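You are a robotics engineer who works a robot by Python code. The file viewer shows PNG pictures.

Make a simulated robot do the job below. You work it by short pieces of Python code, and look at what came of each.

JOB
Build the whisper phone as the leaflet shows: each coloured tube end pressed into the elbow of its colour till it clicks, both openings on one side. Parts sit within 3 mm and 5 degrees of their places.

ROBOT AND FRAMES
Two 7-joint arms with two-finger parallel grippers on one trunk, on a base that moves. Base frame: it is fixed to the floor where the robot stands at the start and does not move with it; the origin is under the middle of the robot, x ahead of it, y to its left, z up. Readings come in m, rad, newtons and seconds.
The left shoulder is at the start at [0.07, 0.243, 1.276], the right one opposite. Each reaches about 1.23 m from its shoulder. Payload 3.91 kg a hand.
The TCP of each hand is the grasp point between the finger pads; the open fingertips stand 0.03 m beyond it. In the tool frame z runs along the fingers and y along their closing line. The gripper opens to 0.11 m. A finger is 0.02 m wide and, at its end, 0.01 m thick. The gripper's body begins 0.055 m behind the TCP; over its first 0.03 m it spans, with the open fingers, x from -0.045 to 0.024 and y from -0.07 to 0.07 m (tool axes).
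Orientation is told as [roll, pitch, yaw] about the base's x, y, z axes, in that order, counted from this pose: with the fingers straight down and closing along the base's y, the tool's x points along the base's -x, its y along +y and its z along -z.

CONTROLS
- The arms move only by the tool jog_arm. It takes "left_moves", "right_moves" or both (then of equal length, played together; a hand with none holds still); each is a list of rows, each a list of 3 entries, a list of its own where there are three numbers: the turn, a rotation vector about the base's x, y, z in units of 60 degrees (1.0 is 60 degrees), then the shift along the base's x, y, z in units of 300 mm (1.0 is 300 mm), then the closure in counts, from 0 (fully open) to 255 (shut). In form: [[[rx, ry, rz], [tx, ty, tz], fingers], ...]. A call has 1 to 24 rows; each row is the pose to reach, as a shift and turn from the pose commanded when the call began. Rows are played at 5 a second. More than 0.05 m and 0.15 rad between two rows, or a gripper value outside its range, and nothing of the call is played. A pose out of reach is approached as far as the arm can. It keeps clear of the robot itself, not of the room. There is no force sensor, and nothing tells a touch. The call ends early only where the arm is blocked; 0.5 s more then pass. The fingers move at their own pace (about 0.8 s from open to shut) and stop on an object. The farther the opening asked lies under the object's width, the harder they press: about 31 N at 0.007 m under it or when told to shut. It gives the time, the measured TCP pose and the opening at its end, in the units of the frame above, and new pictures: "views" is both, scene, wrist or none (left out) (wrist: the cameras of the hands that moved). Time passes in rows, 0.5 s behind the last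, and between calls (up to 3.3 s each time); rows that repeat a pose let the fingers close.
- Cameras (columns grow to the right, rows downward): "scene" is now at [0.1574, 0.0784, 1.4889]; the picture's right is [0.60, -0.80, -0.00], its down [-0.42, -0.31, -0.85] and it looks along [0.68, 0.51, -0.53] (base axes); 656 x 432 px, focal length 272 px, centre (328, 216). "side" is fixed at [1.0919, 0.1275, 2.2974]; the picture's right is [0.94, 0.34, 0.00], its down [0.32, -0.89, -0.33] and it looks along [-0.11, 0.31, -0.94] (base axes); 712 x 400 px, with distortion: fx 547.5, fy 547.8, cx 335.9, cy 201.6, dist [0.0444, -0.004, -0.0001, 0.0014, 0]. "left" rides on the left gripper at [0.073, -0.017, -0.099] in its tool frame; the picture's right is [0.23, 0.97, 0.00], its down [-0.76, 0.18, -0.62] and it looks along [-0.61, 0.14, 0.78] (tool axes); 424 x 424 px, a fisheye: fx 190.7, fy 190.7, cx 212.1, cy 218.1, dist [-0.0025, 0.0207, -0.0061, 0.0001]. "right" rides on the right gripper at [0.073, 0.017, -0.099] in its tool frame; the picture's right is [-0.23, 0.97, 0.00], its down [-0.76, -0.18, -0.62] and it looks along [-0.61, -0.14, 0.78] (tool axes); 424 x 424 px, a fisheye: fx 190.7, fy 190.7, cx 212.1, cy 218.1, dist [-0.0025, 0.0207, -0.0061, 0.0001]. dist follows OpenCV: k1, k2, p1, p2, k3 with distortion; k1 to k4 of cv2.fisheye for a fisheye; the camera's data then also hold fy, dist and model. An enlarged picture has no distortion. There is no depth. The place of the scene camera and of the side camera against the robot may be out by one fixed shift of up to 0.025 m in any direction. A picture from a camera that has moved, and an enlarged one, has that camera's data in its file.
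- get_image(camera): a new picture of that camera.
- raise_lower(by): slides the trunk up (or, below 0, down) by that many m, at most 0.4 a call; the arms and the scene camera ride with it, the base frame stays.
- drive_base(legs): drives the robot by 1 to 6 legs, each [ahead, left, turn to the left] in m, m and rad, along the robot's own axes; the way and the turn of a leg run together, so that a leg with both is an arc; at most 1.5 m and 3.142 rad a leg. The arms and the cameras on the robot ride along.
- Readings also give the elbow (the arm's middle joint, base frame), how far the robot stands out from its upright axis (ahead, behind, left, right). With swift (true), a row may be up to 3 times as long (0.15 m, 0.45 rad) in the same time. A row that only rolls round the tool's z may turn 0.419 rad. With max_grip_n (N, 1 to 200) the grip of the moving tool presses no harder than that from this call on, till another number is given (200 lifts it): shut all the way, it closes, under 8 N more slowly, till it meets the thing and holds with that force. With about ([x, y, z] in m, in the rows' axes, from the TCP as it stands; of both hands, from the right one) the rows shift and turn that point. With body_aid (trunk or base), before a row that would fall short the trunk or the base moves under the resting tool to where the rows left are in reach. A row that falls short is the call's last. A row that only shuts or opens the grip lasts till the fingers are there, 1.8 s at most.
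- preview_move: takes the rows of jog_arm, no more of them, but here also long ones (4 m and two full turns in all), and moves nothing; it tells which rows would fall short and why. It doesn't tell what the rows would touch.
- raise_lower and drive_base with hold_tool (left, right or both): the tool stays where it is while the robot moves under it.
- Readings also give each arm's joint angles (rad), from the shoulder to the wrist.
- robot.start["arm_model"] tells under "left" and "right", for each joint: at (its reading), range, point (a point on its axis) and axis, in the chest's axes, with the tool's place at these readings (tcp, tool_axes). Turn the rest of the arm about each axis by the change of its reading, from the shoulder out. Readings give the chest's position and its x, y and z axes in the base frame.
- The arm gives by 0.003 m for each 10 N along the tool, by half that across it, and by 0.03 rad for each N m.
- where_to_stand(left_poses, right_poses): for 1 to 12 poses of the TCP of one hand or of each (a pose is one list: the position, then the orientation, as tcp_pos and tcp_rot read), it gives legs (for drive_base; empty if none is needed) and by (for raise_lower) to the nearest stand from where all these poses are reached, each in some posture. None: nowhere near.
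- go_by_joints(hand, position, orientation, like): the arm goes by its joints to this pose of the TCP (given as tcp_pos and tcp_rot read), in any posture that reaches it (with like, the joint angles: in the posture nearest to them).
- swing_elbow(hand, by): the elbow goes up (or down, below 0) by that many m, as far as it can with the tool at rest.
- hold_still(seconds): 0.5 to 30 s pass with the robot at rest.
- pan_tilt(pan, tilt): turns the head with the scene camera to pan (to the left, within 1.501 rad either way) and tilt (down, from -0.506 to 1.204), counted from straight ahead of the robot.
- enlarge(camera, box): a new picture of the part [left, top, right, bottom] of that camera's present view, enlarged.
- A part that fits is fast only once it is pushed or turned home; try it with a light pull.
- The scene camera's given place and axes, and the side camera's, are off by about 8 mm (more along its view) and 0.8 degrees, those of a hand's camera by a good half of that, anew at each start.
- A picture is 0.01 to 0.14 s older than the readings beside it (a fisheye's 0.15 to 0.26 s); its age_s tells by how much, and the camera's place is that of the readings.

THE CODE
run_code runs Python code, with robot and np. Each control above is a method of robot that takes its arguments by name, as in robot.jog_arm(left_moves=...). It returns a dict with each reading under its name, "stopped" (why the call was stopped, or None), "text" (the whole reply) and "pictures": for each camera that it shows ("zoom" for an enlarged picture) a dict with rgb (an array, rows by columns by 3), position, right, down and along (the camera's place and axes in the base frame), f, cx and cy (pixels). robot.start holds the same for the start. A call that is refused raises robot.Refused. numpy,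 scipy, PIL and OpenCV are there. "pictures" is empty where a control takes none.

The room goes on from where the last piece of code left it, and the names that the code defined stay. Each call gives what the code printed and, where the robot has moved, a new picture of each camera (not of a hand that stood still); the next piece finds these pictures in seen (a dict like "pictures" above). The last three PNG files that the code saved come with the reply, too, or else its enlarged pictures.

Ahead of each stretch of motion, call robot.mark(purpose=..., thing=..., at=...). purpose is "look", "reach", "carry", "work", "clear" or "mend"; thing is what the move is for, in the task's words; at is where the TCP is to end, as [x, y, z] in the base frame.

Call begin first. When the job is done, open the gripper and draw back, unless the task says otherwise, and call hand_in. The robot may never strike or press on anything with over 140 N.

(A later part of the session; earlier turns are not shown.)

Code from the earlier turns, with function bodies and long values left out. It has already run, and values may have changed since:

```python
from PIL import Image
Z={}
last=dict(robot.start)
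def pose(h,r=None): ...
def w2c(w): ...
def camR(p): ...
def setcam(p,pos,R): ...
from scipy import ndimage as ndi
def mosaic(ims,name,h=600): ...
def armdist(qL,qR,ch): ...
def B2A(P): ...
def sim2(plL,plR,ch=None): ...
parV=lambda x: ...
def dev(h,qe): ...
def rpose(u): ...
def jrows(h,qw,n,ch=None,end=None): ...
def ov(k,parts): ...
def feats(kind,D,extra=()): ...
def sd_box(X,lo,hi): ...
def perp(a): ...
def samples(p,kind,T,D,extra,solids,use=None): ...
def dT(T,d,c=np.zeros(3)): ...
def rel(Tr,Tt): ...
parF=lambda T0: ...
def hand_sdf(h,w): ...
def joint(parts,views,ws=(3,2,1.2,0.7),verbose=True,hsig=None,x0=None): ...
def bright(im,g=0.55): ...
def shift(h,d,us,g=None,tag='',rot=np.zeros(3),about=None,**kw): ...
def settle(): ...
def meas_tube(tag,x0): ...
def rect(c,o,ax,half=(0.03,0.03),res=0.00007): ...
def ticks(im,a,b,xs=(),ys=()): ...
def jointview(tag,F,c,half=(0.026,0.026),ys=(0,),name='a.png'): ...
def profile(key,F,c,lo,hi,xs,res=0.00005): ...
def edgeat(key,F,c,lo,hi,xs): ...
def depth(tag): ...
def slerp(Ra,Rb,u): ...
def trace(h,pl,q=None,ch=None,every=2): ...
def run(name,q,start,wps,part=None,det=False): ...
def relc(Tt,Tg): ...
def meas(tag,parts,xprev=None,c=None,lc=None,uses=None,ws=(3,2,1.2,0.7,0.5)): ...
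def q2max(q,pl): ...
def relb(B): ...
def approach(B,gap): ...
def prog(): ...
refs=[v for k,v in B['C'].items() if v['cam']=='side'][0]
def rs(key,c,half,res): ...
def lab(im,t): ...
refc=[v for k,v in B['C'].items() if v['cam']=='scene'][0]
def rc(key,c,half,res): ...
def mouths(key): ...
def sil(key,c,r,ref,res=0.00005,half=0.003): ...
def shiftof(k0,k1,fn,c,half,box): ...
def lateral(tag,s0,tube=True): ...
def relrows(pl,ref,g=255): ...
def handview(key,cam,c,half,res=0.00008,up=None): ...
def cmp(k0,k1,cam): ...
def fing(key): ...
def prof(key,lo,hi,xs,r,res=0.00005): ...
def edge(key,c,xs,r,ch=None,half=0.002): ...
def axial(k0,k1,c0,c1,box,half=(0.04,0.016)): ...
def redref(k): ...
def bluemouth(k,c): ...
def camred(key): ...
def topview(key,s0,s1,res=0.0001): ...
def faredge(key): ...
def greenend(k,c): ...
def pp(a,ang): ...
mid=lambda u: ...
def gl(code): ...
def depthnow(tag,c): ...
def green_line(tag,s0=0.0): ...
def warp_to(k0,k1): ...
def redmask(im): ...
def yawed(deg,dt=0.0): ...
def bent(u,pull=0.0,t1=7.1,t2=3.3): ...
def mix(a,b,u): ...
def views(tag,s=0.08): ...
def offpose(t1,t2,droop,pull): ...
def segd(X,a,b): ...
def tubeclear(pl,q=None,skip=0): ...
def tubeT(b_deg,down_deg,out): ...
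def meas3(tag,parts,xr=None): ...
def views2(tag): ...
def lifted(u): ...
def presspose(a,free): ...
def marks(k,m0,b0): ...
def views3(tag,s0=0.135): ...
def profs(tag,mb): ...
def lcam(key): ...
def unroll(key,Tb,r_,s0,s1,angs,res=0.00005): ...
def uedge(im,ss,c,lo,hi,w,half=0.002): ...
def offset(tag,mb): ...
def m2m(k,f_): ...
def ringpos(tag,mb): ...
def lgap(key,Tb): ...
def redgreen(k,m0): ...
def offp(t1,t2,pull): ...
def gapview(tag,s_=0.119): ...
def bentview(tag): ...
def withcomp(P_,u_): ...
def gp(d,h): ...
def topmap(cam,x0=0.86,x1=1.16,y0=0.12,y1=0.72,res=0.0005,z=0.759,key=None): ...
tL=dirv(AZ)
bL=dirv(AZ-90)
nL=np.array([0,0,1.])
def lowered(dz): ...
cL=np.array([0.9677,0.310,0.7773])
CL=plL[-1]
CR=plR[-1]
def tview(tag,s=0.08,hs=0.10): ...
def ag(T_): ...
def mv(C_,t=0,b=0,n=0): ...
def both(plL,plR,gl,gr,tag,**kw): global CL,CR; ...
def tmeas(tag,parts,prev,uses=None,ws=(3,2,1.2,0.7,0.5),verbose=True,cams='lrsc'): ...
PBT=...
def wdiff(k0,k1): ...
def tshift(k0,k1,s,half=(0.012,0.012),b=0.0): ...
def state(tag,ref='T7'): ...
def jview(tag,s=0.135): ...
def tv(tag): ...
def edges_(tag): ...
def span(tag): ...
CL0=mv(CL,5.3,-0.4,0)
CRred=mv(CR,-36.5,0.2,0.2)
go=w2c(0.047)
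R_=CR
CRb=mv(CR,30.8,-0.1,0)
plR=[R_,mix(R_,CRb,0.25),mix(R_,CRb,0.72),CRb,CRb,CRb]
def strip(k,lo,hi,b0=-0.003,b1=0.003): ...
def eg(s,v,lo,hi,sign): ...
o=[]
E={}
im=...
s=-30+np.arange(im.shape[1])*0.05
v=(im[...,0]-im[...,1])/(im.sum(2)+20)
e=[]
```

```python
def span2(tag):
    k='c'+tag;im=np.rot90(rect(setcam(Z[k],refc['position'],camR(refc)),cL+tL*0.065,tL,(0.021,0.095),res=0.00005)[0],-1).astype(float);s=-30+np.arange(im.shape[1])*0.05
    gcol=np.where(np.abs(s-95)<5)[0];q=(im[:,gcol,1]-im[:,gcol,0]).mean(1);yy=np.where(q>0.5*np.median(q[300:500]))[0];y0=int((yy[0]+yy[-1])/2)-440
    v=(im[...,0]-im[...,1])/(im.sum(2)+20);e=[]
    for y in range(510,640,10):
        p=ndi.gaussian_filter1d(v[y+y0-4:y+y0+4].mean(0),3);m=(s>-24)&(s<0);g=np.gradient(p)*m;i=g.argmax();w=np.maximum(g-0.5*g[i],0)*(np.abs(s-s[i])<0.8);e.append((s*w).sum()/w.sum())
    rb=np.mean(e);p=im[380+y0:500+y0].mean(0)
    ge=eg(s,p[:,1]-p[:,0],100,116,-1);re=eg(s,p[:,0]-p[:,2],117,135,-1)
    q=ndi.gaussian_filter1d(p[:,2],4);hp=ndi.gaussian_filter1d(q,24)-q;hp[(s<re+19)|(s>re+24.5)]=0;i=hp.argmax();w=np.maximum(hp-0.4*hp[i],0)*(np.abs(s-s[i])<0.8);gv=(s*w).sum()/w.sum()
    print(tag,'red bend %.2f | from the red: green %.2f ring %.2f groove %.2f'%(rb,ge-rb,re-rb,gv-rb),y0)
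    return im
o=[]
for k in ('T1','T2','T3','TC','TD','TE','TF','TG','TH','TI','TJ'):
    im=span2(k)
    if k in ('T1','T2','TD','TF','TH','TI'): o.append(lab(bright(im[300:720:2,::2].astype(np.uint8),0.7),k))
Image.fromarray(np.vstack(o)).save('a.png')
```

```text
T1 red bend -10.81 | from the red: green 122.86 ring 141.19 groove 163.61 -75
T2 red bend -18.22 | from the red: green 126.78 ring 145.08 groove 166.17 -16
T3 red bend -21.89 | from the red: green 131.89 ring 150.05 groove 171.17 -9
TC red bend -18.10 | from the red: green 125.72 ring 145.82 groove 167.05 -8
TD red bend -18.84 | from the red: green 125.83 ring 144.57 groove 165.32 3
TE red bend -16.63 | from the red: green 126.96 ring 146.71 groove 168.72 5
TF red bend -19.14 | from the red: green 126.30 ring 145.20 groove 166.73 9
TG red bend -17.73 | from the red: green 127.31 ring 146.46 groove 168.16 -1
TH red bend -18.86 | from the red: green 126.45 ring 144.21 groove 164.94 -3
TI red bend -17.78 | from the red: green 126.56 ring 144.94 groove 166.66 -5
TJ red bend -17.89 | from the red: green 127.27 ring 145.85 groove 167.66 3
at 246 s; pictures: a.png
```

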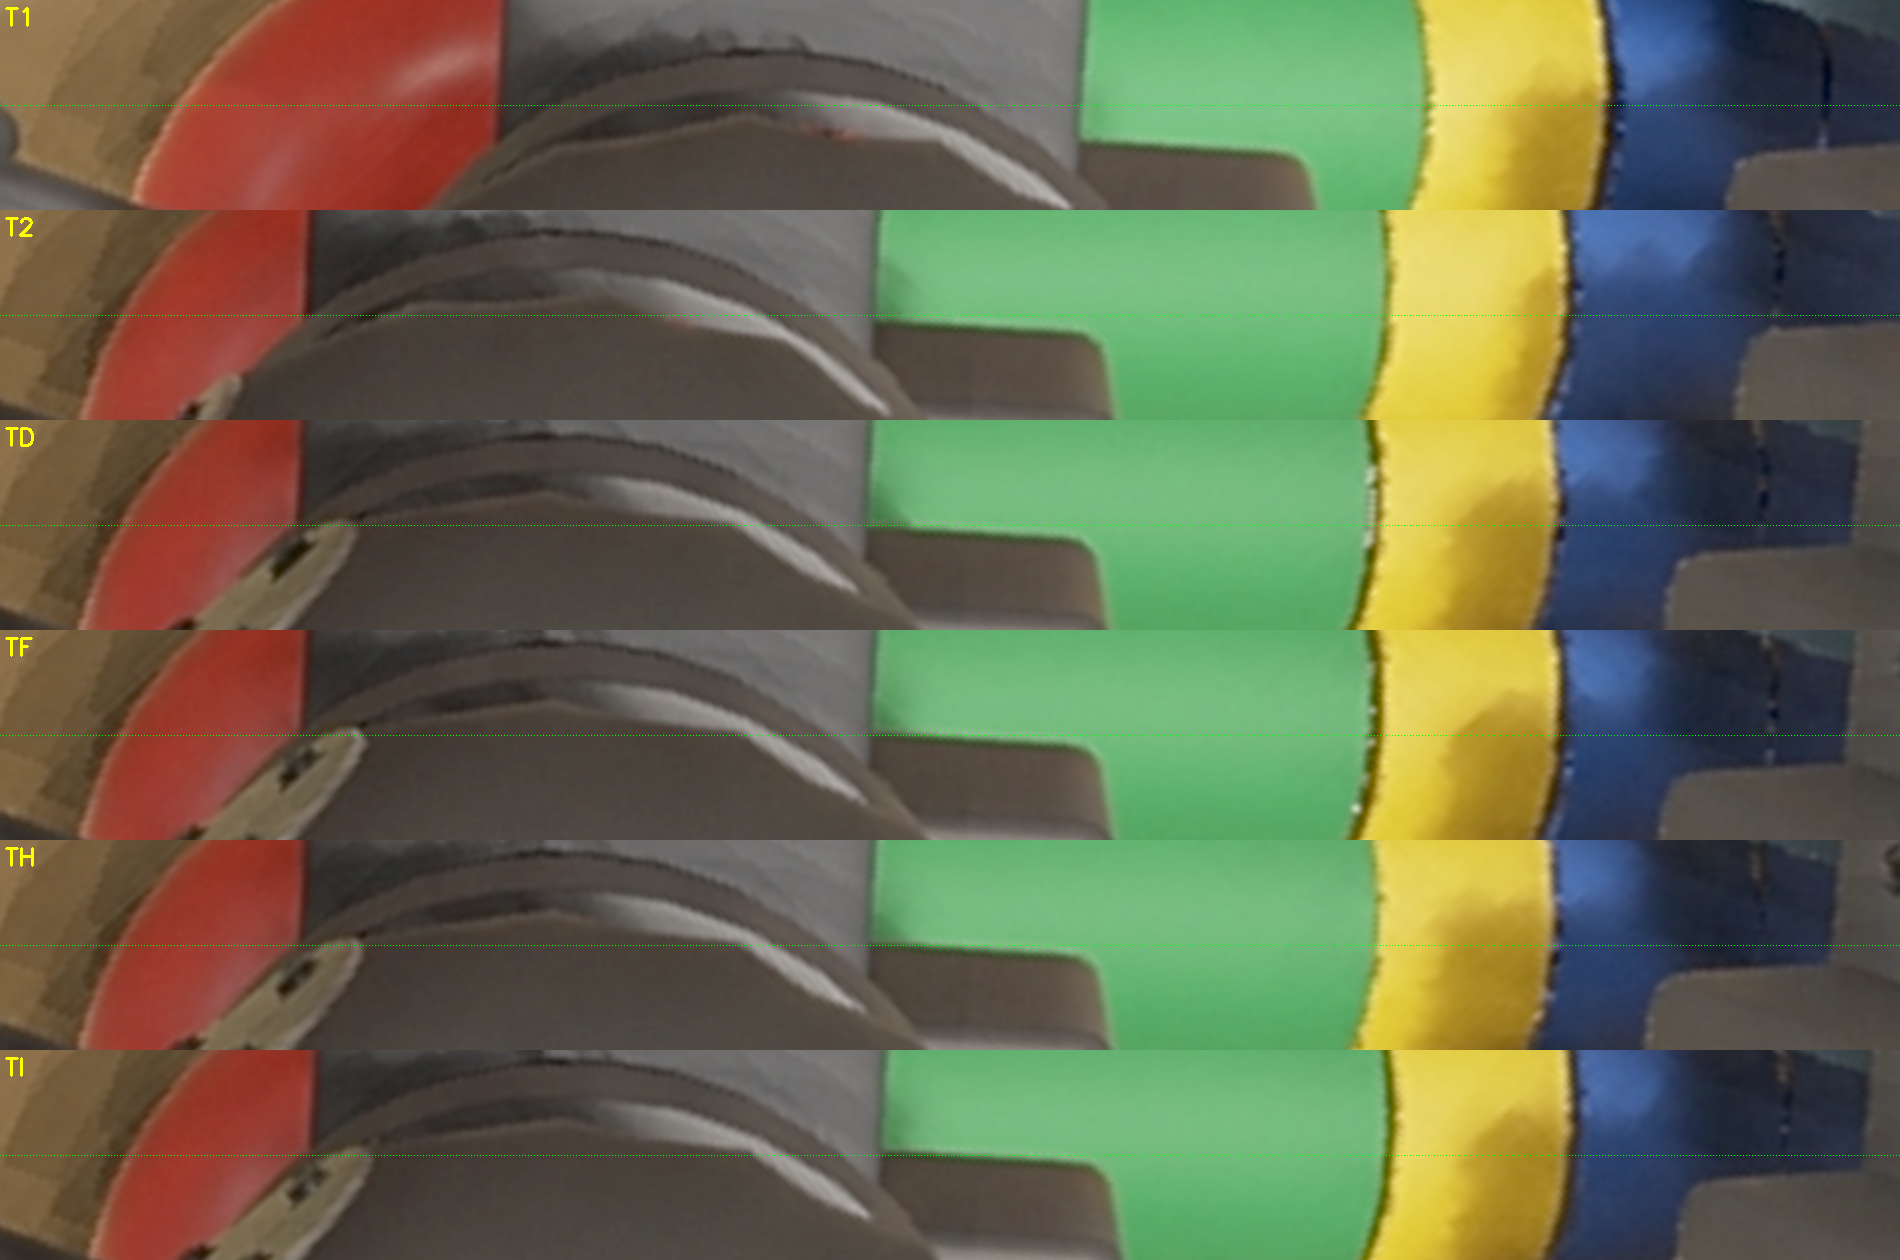

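```python
CLblue=mv(CL0,36.2,0,0.1);go=w2c(0.047);CLband=mv(CL0,3.0,0.3,0)
plL=[mv(CL0,12,0,0.3),mv(CL0,24,0,0.4),mv(CL0,33,0,0.2),CLblue,CLblue,CLblue,mix(CLblue,CLband,0.25),mix(CLblue,CLband,0.72),CLband,CLband,CLband]
gl_=[255]*5+[go]*5+[255]
R_=CR;tgt=mv(CRred,-1.2,-0.1)
plR2=[R_,mix(R_,tgt,0.25),mix(R_,tgt,0.7),tgt,tgt,tgt]
plR=[R_]*len(plL)+plR2;gr_=[255]*len(plL)+[go]*5+[255]
gl_+=[255]*len(plR2);plL+=[plL[-1]]*len(plR2)
robot.mark(purpose='mend',thing='tube by its blue band, and the red elbow',at=plL[-1][0].tolist())
r=both(plL,plR,gl_,gr_,'hand over tube 2')
tview('TN',0.08,0.12)
print('vs T6: right',tshift('sT6','sTN',0.02,(0.02,0.012),b=-0.007),'left',tshift('sT6','sTN',0.142,(0.02,0.012)),'red band',tshift('sT6','sTN',0.031,(0.008,0.009),b=0.013))
mosaic(wdiff('rT6','rTN')+wdiff('lT6','lTN'),'c.png',480)
```

```text
stopped None clock 251.0
left at [142.    1.3  18.9] off [ 1.8  0.5 -1. ] [-0.21  0.29 -0.41] w 0.0255 [-0.36  1.   -0.39  2.03  0.9  -1.11 -1.15]
right at [-13.7  -0.4  19.7] off [-0.9 -0.7  1.9] [-0.13  0.12 -0.19] w 0.035 [ 1.13 -0.02 -2.24  1.79  0.67 -0.91  0.83]
vs T6: right (0.0, -0.9, 0.924) left (-0.3, 1.1, 0.981) red band (0.7, 1.2, 0.963)
at 251 s; pictures: scene, right, left, side, a.png, b.png, c.png
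```

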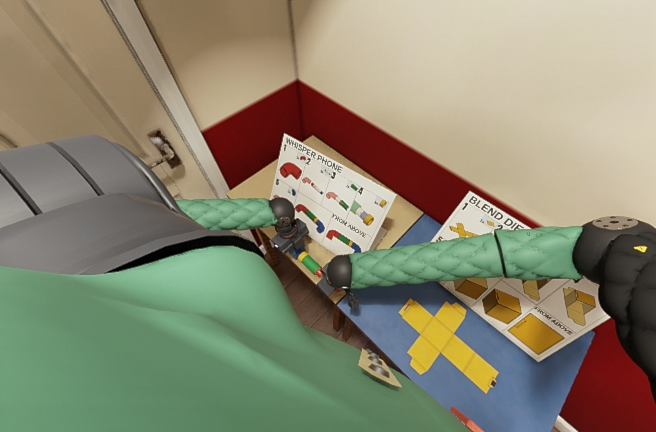

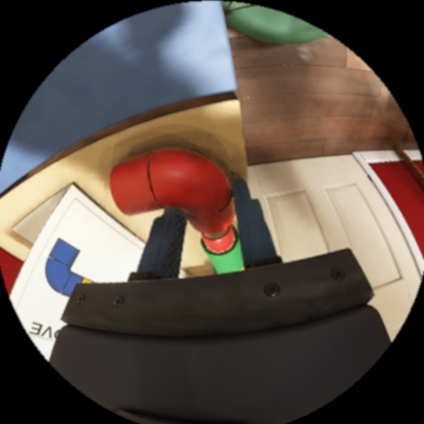

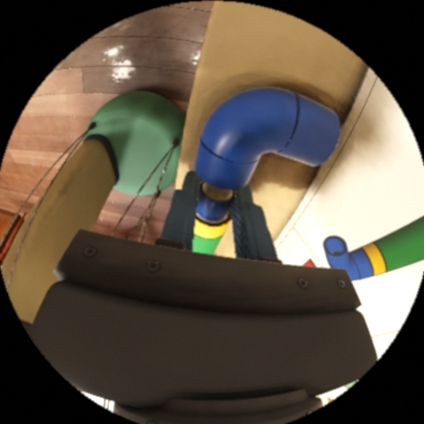

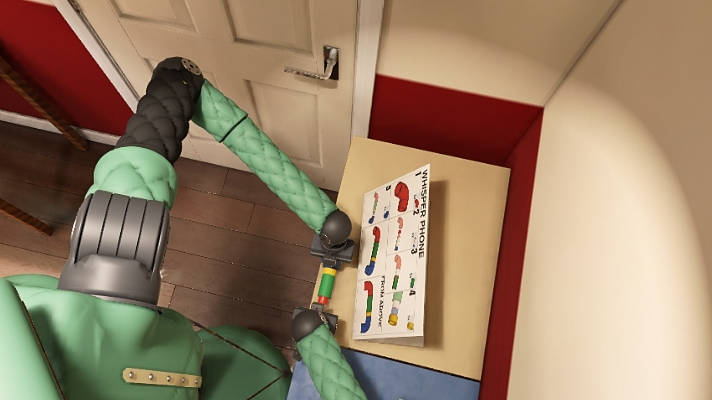

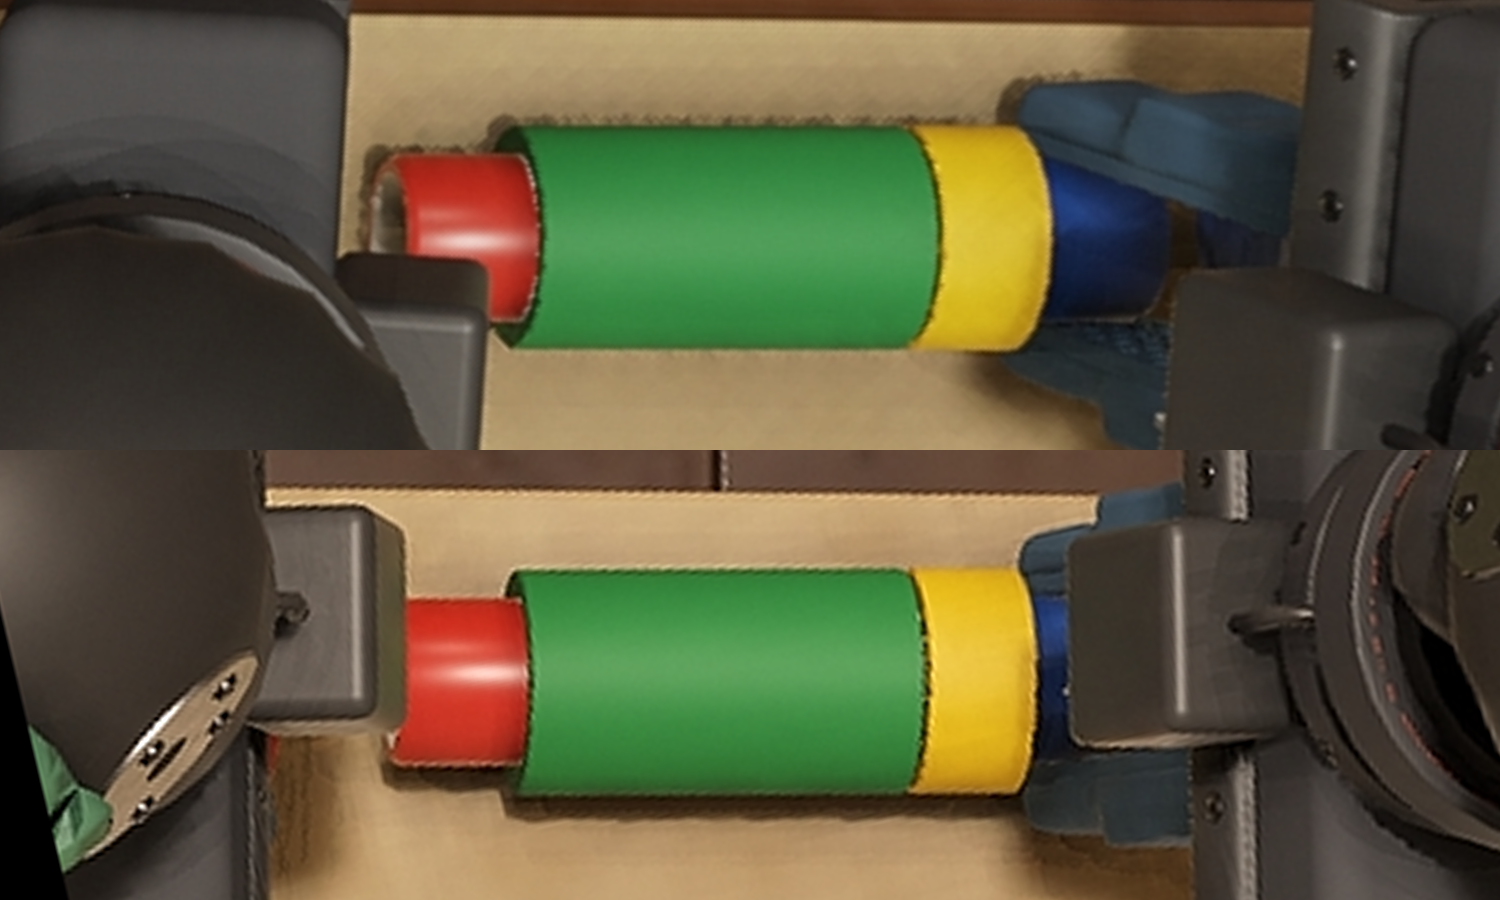

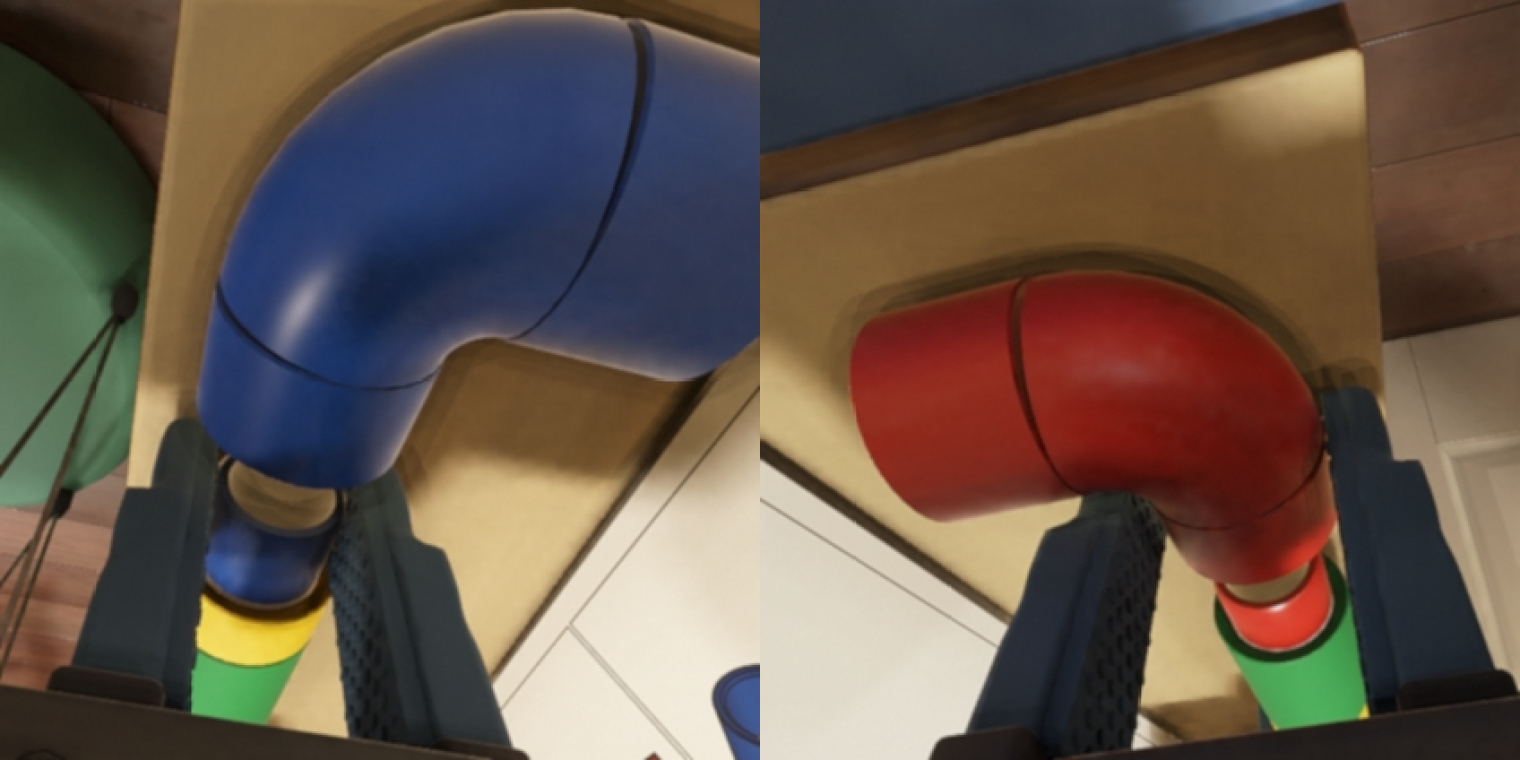

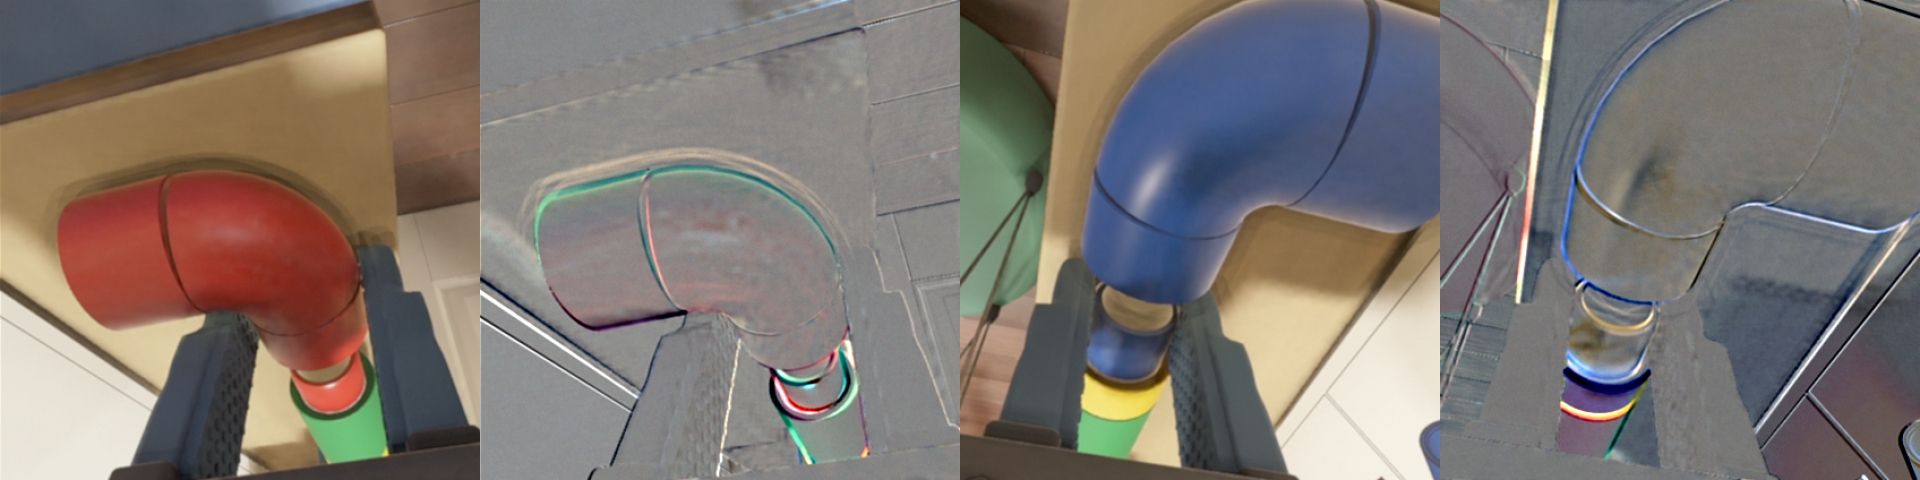

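```python
import linecache
ks=sorted([k for k in linecache.cache if k.startswith('code')],key=lambda s:int(s[4:]))
tview('TO',0.08,0.12)
print(CL[0],CR[0]);
for h,C_ in (('left',CL),('right',CR)):
    P_=pose(h);print(h,((P_[0]-cL)@np.c_[tL,bL,nL]*1e3).round(1),((C_[0]-cL)@np.c_[tL,bL,nL]*1e3).round(1),last[h+'_width'])
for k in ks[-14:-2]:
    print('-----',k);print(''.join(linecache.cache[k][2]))
```

```text
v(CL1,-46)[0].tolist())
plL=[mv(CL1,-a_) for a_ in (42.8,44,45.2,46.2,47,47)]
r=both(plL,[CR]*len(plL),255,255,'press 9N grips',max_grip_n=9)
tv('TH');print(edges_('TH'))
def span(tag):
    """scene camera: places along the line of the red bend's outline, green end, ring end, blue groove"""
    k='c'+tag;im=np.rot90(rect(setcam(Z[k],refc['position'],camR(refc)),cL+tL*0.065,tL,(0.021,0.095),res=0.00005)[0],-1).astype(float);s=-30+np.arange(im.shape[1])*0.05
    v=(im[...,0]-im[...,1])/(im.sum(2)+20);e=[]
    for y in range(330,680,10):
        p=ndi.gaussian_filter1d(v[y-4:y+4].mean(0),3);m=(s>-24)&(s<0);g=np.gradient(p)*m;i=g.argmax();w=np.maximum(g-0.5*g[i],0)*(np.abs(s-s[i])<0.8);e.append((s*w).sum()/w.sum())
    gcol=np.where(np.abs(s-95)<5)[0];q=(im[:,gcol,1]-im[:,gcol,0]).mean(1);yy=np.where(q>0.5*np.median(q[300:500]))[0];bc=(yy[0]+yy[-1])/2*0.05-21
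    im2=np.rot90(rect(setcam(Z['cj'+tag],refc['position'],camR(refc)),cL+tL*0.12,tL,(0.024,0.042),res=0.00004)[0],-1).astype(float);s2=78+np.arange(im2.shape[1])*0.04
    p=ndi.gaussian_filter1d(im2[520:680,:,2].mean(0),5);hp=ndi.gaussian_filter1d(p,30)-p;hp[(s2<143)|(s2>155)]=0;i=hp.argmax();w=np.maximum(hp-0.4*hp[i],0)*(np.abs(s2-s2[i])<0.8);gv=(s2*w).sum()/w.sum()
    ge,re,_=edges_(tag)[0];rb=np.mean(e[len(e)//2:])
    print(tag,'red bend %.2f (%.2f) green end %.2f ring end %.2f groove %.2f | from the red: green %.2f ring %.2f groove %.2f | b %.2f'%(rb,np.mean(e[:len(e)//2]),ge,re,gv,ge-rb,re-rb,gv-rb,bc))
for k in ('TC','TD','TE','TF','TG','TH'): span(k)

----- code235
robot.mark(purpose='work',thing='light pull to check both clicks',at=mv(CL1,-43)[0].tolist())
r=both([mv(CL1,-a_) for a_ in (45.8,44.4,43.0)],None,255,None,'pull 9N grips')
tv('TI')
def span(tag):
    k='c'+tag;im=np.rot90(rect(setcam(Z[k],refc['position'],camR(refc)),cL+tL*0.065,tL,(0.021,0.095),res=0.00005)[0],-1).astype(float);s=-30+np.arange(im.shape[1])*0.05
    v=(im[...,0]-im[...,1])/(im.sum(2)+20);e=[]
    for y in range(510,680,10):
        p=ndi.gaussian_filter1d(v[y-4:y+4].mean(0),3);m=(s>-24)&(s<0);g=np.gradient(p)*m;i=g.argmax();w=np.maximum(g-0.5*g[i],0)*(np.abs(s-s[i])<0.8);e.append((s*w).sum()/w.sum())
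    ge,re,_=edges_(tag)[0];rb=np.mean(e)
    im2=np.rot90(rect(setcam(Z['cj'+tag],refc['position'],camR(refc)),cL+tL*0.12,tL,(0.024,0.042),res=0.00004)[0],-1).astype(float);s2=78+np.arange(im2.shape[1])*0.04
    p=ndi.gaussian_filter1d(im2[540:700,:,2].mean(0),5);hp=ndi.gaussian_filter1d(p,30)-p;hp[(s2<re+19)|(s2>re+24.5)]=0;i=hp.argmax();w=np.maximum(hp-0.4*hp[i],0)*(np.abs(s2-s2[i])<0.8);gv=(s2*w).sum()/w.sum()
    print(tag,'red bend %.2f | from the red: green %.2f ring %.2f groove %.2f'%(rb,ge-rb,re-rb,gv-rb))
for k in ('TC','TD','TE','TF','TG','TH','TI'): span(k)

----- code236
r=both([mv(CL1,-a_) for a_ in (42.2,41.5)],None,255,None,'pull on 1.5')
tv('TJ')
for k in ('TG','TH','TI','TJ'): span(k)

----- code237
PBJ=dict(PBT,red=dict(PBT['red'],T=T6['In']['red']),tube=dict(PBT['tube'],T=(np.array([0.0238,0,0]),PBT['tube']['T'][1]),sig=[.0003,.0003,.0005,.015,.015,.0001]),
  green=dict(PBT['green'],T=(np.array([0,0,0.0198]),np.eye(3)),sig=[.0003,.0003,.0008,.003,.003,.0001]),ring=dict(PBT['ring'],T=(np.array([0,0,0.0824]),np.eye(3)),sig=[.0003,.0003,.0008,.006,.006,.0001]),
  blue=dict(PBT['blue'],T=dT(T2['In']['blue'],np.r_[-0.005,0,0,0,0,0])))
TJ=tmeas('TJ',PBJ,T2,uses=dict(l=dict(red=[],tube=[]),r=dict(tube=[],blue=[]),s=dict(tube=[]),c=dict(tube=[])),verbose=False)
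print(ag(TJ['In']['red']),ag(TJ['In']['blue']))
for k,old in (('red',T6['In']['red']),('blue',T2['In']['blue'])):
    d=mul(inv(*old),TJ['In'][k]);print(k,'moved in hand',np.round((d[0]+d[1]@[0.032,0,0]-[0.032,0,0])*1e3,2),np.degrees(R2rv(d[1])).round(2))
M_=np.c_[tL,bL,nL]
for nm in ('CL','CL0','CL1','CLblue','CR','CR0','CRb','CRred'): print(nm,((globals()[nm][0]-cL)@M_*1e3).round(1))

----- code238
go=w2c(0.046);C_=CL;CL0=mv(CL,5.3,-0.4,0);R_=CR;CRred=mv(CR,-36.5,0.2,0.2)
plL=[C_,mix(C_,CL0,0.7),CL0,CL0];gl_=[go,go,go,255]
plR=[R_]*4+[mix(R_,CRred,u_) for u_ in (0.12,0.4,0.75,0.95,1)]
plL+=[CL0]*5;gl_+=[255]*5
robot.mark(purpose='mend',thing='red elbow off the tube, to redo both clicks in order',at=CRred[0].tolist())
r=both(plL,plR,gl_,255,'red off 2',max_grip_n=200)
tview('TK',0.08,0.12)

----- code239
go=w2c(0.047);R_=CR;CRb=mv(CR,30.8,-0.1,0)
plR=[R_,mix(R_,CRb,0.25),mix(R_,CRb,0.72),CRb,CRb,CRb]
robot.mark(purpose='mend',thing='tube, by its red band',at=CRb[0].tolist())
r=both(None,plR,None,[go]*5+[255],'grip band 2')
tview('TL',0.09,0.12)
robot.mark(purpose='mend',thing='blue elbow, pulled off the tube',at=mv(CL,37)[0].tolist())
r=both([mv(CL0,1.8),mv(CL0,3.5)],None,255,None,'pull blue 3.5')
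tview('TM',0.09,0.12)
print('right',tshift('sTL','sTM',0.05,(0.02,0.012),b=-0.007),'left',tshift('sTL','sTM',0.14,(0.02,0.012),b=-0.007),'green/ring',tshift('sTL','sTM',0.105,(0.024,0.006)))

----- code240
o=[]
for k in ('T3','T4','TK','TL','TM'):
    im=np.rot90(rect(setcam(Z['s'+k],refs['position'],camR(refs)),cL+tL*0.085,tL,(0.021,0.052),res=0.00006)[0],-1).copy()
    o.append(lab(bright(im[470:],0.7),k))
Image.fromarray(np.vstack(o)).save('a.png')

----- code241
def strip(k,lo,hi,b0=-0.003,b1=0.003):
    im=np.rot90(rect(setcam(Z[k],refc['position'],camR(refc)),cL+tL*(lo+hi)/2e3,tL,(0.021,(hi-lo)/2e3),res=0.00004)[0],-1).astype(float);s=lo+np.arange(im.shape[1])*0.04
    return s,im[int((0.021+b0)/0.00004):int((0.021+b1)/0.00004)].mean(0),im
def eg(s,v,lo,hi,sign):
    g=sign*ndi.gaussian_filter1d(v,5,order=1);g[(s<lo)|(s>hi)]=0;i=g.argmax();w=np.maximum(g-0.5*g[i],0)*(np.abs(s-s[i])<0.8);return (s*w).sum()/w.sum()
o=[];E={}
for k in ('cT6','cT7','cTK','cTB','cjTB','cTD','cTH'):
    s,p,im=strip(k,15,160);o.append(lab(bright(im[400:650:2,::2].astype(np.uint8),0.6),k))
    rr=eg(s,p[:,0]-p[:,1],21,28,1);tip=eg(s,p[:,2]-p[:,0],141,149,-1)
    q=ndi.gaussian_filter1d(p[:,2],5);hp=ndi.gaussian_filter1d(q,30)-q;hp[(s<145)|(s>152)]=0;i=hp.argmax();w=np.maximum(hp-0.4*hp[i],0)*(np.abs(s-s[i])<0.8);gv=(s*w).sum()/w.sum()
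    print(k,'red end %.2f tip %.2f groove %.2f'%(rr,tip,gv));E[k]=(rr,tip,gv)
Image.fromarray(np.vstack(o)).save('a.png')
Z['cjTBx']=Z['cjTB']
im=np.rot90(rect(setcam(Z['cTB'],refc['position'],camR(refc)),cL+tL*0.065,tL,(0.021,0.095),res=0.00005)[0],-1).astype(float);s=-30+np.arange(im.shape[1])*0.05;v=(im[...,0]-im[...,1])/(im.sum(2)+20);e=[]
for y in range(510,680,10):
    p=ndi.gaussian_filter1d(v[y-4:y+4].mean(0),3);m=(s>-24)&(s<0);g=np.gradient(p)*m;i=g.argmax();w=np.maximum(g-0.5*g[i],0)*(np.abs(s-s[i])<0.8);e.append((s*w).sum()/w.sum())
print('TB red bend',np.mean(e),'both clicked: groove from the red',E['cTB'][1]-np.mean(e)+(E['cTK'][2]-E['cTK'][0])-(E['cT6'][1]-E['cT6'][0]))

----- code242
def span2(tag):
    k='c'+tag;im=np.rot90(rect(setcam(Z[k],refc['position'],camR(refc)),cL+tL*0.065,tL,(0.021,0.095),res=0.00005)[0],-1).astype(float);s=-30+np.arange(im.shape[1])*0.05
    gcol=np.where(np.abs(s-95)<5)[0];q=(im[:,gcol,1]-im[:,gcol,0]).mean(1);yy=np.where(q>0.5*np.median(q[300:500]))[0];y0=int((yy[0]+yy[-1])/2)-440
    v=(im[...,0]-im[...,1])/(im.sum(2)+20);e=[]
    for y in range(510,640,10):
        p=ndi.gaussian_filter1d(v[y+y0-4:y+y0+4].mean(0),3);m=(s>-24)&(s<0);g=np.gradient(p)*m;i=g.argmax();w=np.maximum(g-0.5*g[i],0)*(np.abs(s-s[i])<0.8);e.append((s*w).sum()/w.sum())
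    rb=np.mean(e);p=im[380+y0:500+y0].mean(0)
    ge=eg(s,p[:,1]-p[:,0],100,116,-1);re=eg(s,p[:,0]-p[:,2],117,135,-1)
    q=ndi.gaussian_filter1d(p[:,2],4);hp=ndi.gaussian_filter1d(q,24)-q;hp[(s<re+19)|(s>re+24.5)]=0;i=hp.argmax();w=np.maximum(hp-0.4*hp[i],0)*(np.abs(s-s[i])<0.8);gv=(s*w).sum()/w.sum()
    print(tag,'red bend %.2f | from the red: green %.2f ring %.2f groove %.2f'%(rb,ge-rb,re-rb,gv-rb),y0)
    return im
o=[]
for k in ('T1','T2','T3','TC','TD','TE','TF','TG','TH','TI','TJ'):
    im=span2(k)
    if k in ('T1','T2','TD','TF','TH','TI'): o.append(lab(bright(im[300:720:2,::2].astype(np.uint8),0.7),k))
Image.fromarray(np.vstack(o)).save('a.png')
at 251 s; pictures: a.png, b.png
```

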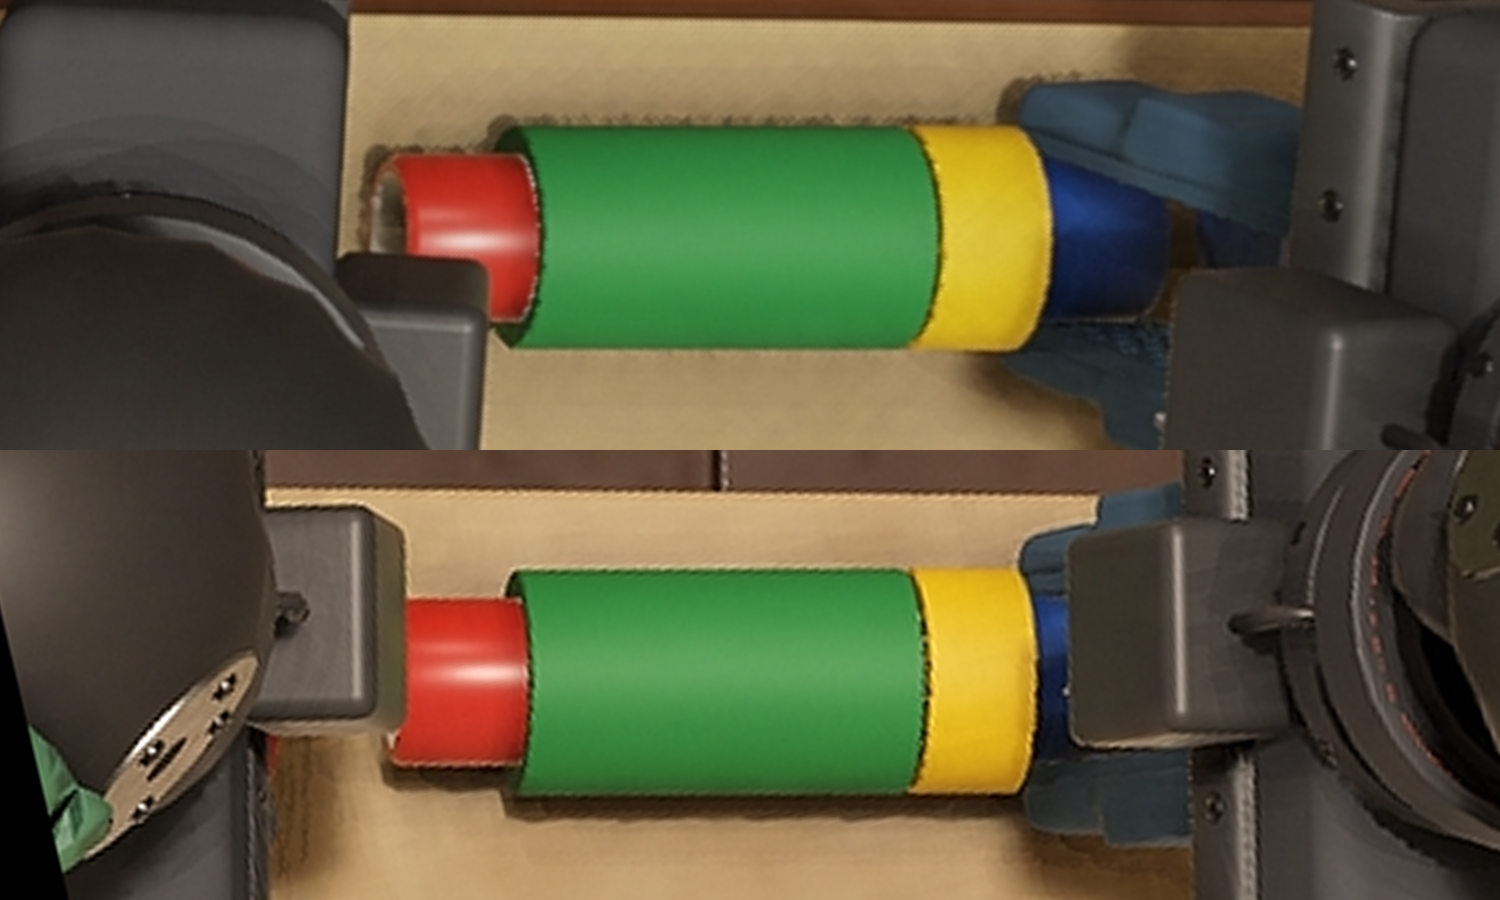

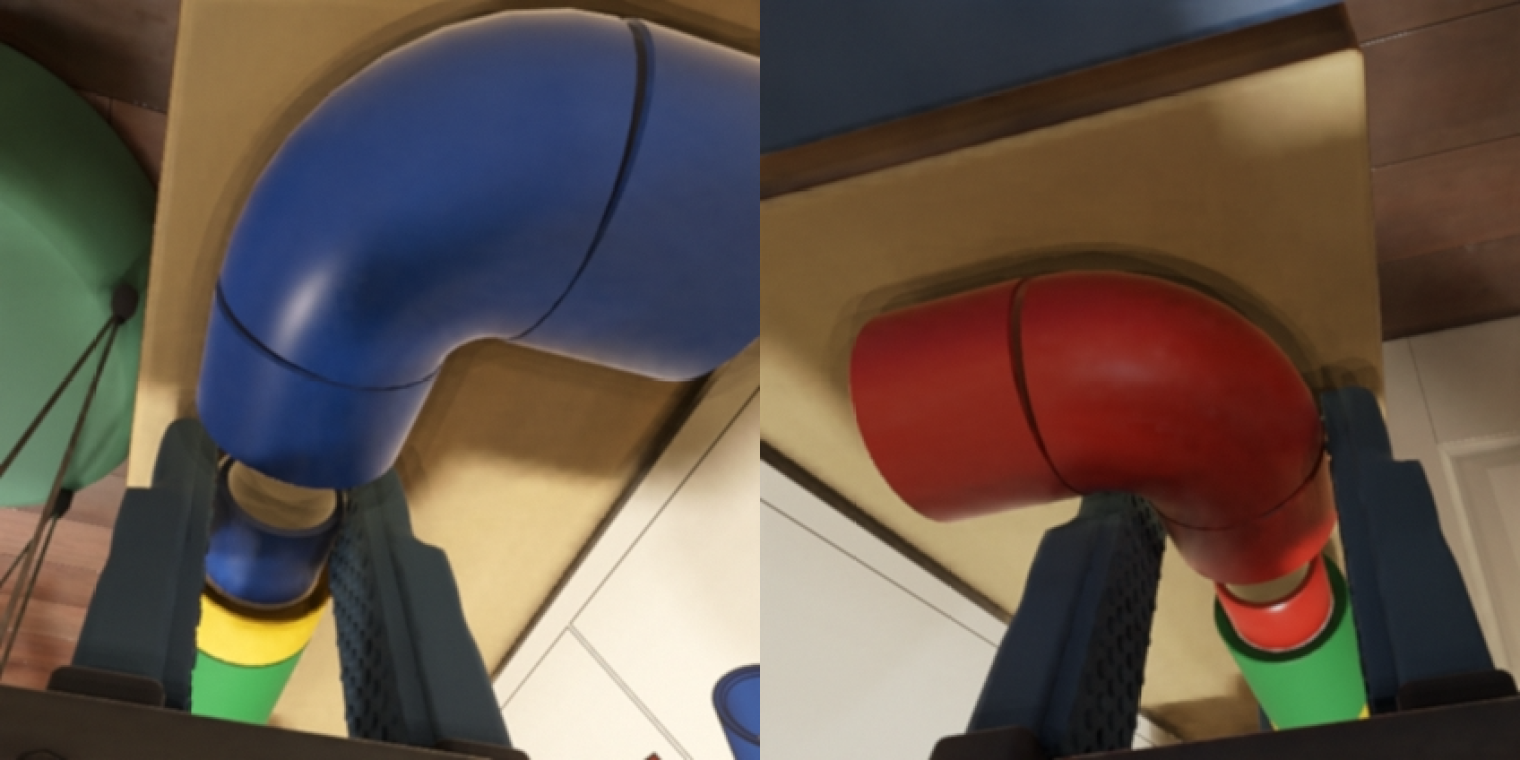

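```python
o=[]
for k in ('TB','TC','TD','TF','TH','TI'):
    im=np.rot90(rect(setcam(Z['c'+k],refc['position'],camR(refc)),cL+tL*0.075,tL,(0.021,0.075),res=0.0001)[0],-1).copy()
    o.append(lab(bright(im[80:340],0.7),k))
Image.fromarray(np.vstack(o)).save('a.png')
for k,v in PBT.items():
    print(k,{kk:(vv if not callable(vv) and np.size(vv)<20 else type(vv)) if kk!='T' else np.round(vv[0],4) for kk,vv in v.items() if kk in('T','sig','parent','on')})
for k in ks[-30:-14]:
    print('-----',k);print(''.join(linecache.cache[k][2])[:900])
```

```text
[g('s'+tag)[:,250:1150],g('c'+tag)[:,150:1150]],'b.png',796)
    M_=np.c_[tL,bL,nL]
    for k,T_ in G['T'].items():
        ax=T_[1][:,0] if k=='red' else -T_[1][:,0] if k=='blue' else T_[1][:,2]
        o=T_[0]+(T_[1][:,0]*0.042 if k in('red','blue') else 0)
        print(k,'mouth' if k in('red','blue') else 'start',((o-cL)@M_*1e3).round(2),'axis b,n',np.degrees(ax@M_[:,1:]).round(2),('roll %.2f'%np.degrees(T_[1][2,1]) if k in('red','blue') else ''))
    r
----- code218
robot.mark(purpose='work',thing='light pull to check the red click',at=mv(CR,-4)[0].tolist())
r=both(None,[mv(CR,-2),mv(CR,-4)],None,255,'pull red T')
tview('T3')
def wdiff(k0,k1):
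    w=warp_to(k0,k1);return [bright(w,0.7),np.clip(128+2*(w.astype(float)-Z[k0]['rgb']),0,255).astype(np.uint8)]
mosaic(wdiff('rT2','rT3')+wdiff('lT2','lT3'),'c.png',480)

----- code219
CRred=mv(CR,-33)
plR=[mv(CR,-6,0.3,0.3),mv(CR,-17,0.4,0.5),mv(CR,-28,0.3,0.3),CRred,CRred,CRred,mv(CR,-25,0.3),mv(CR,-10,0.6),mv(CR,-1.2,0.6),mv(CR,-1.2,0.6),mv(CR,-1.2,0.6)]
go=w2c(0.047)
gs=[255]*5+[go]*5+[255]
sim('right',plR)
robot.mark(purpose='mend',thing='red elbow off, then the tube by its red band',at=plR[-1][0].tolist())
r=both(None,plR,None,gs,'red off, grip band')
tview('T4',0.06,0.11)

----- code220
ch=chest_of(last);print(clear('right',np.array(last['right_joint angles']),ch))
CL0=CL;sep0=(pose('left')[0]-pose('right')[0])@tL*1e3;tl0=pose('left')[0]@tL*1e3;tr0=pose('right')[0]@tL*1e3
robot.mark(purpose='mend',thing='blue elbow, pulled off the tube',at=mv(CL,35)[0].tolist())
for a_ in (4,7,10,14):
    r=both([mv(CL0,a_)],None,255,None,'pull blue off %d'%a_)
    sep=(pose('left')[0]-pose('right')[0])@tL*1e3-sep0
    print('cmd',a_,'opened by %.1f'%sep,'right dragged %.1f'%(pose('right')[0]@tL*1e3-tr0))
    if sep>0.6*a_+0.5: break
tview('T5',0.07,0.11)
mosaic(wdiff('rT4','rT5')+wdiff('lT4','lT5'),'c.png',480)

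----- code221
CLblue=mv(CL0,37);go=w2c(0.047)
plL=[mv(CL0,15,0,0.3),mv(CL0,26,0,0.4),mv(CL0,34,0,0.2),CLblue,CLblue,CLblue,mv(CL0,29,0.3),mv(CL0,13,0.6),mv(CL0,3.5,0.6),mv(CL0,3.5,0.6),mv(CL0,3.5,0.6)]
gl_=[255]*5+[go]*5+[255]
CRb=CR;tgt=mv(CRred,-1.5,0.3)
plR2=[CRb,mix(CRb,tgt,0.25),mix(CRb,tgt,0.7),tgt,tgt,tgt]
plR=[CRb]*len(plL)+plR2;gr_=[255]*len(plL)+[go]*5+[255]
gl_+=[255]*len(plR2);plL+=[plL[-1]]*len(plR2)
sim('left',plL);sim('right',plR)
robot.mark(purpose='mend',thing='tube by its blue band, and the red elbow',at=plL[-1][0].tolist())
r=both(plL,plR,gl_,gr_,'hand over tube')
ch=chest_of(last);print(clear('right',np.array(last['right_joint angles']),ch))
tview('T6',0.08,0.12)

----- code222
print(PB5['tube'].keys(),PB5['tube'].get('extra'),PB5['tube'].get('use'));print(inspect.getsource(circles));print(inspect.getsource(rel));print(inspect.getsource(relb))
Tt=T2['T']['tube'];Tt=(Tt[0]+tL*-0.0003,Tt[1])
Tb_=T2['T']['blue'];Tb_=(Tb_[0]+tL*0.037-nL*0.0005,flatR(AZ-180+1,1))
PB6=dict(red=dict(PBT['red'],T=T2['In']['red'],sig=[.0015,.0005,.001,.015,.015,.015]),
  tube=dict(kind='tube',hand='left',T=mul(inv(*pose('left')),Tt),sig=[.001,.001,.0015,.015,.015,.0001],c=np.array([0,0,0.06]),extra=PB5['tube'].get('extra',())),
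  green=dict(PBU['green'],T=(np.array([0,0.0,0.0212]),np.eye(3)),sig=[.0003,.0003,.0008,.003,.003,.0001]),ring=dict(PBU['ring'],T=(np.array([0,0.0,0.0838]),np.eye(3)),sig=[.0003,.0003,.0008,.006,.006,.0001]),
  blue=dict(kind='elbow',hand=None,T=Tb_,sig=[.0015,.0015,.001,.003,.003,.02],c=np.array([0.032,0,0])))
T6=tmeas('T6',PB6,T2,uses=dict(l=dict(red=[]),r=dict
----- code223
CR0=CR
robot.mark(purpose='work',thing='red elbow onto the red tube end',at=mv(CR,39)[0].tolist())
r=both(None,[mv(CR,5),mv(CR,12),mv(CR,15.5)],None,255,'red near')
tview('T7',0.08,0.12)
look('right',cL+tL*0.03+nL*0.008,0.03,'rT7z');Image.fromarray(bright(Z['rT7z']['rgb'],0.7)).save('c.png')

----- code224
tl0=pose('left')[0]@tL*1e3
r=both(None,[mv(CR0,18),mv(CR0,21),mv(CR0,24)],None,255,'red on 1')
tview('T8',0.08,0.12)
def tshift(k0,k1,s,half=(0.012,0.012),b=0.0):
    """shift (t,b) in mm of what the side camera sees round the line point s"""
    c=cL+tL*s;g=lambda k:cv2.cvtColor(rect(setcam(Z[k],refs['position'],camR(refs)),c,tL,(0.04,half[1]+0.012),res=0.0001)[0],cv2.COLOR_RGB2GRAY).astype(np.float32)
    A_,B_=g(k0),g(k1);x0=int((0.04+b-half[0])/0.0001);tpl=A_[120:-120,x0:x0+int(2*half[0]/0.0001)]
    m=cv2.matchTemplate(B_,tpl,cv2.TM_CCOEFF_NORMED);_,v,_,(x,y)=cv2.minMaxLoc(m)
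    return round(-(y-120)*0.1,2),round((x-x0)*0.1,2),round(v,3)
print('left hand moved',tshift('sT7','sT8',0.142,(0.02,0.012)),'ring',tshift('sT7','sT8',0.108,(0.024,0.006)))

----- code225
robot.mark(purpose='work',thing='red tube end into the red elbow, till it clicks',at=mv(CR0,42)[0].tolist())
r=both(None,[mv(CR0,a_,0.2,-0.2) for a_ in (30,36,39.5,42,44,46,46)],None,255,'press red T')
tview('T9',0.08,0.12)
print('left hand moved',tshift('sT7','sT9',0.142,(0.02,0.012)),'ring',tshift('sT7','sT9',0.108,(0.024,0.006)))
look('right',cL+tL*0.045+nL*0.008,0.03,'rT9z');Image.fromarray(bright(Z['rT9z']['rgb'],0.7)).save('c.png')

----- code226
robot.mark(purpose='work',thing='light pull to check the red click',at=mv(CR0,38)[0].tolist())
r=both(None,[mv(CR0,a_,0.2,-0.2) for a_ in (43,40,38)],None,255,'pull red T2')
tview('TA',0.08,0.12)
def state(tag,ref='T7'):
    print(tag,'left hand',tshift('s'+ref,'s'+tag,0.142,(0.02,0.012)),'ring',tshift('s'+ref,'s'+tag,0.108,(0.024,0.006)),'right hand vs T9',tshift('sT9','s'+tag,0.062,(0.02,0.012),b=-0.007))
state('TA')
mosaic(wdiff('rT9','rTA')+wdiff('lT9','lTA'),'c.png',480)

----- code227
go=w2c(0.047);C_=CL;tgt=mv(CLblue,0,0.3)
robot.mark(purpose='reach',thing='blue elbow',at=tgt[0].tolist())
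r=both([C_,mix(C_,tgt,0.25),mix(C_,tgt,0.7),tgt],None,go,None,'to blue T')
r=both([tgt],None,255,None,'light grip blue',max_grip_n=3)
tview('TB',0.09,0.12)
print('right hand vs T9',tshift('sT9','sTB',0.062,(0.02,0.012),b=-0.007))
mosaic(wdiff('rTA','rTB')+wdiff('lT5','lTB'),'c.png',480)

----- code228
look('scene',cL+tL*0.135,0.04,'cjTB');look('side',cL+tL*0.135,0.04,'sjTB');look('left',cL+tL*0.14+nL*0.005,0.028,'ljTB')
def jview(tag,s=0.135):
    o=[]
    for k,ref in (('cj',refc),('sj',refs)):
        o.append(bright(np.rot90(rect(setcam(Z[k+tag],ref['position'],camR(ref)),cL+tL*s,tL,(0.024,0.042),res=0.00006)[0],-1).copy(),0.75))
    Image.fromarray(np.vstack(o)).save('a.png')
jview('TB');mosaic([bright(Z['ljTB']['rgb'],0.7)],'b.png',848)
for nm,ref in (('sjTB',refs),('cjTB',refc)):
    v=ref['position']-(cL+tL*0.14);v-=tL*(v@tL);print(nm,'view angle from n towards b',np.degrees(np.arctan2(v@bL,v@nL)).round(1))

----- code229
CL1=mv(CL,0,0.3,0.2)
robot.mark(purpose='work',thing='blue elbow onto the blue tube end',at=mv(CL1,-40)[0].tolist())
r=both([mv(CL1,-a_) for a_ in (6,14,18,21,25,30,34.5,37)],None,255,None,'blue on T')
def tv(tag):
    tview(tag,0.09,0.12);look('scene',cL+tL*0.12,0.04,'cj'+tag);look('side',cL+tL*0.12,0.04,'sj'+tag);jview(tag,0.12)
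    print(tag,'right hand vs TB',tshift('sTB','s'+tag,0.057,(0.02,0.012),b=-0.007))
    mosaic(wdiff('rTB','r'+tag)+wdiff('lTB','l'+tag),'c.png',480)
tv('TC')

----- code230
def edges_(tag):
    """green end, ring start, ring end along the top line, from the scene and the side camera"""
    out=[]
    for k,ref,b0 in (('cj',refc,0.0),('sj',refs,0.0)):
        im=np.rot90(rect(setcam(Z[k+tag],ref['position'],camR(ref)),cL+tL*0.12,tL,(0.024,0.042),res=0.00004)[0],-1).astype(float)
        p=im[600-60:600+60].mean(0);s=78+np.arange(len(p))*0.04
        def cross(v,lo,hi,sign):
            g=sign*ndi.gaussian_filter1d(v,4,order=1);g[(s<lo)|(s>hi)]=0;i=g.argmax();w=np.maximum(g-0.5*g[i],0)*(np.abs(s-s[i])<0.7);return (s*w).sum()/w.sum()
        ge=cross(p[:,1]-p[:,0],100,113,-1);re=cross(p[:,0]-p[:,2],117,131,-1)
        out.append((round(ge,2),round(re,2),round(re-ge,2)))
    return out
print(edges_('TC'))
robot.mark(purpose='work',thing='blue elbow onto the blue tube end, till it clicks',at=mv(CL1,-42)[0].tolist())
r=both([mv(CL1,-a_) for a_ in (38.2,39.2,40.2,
at 251 s; pictures: a.png
```

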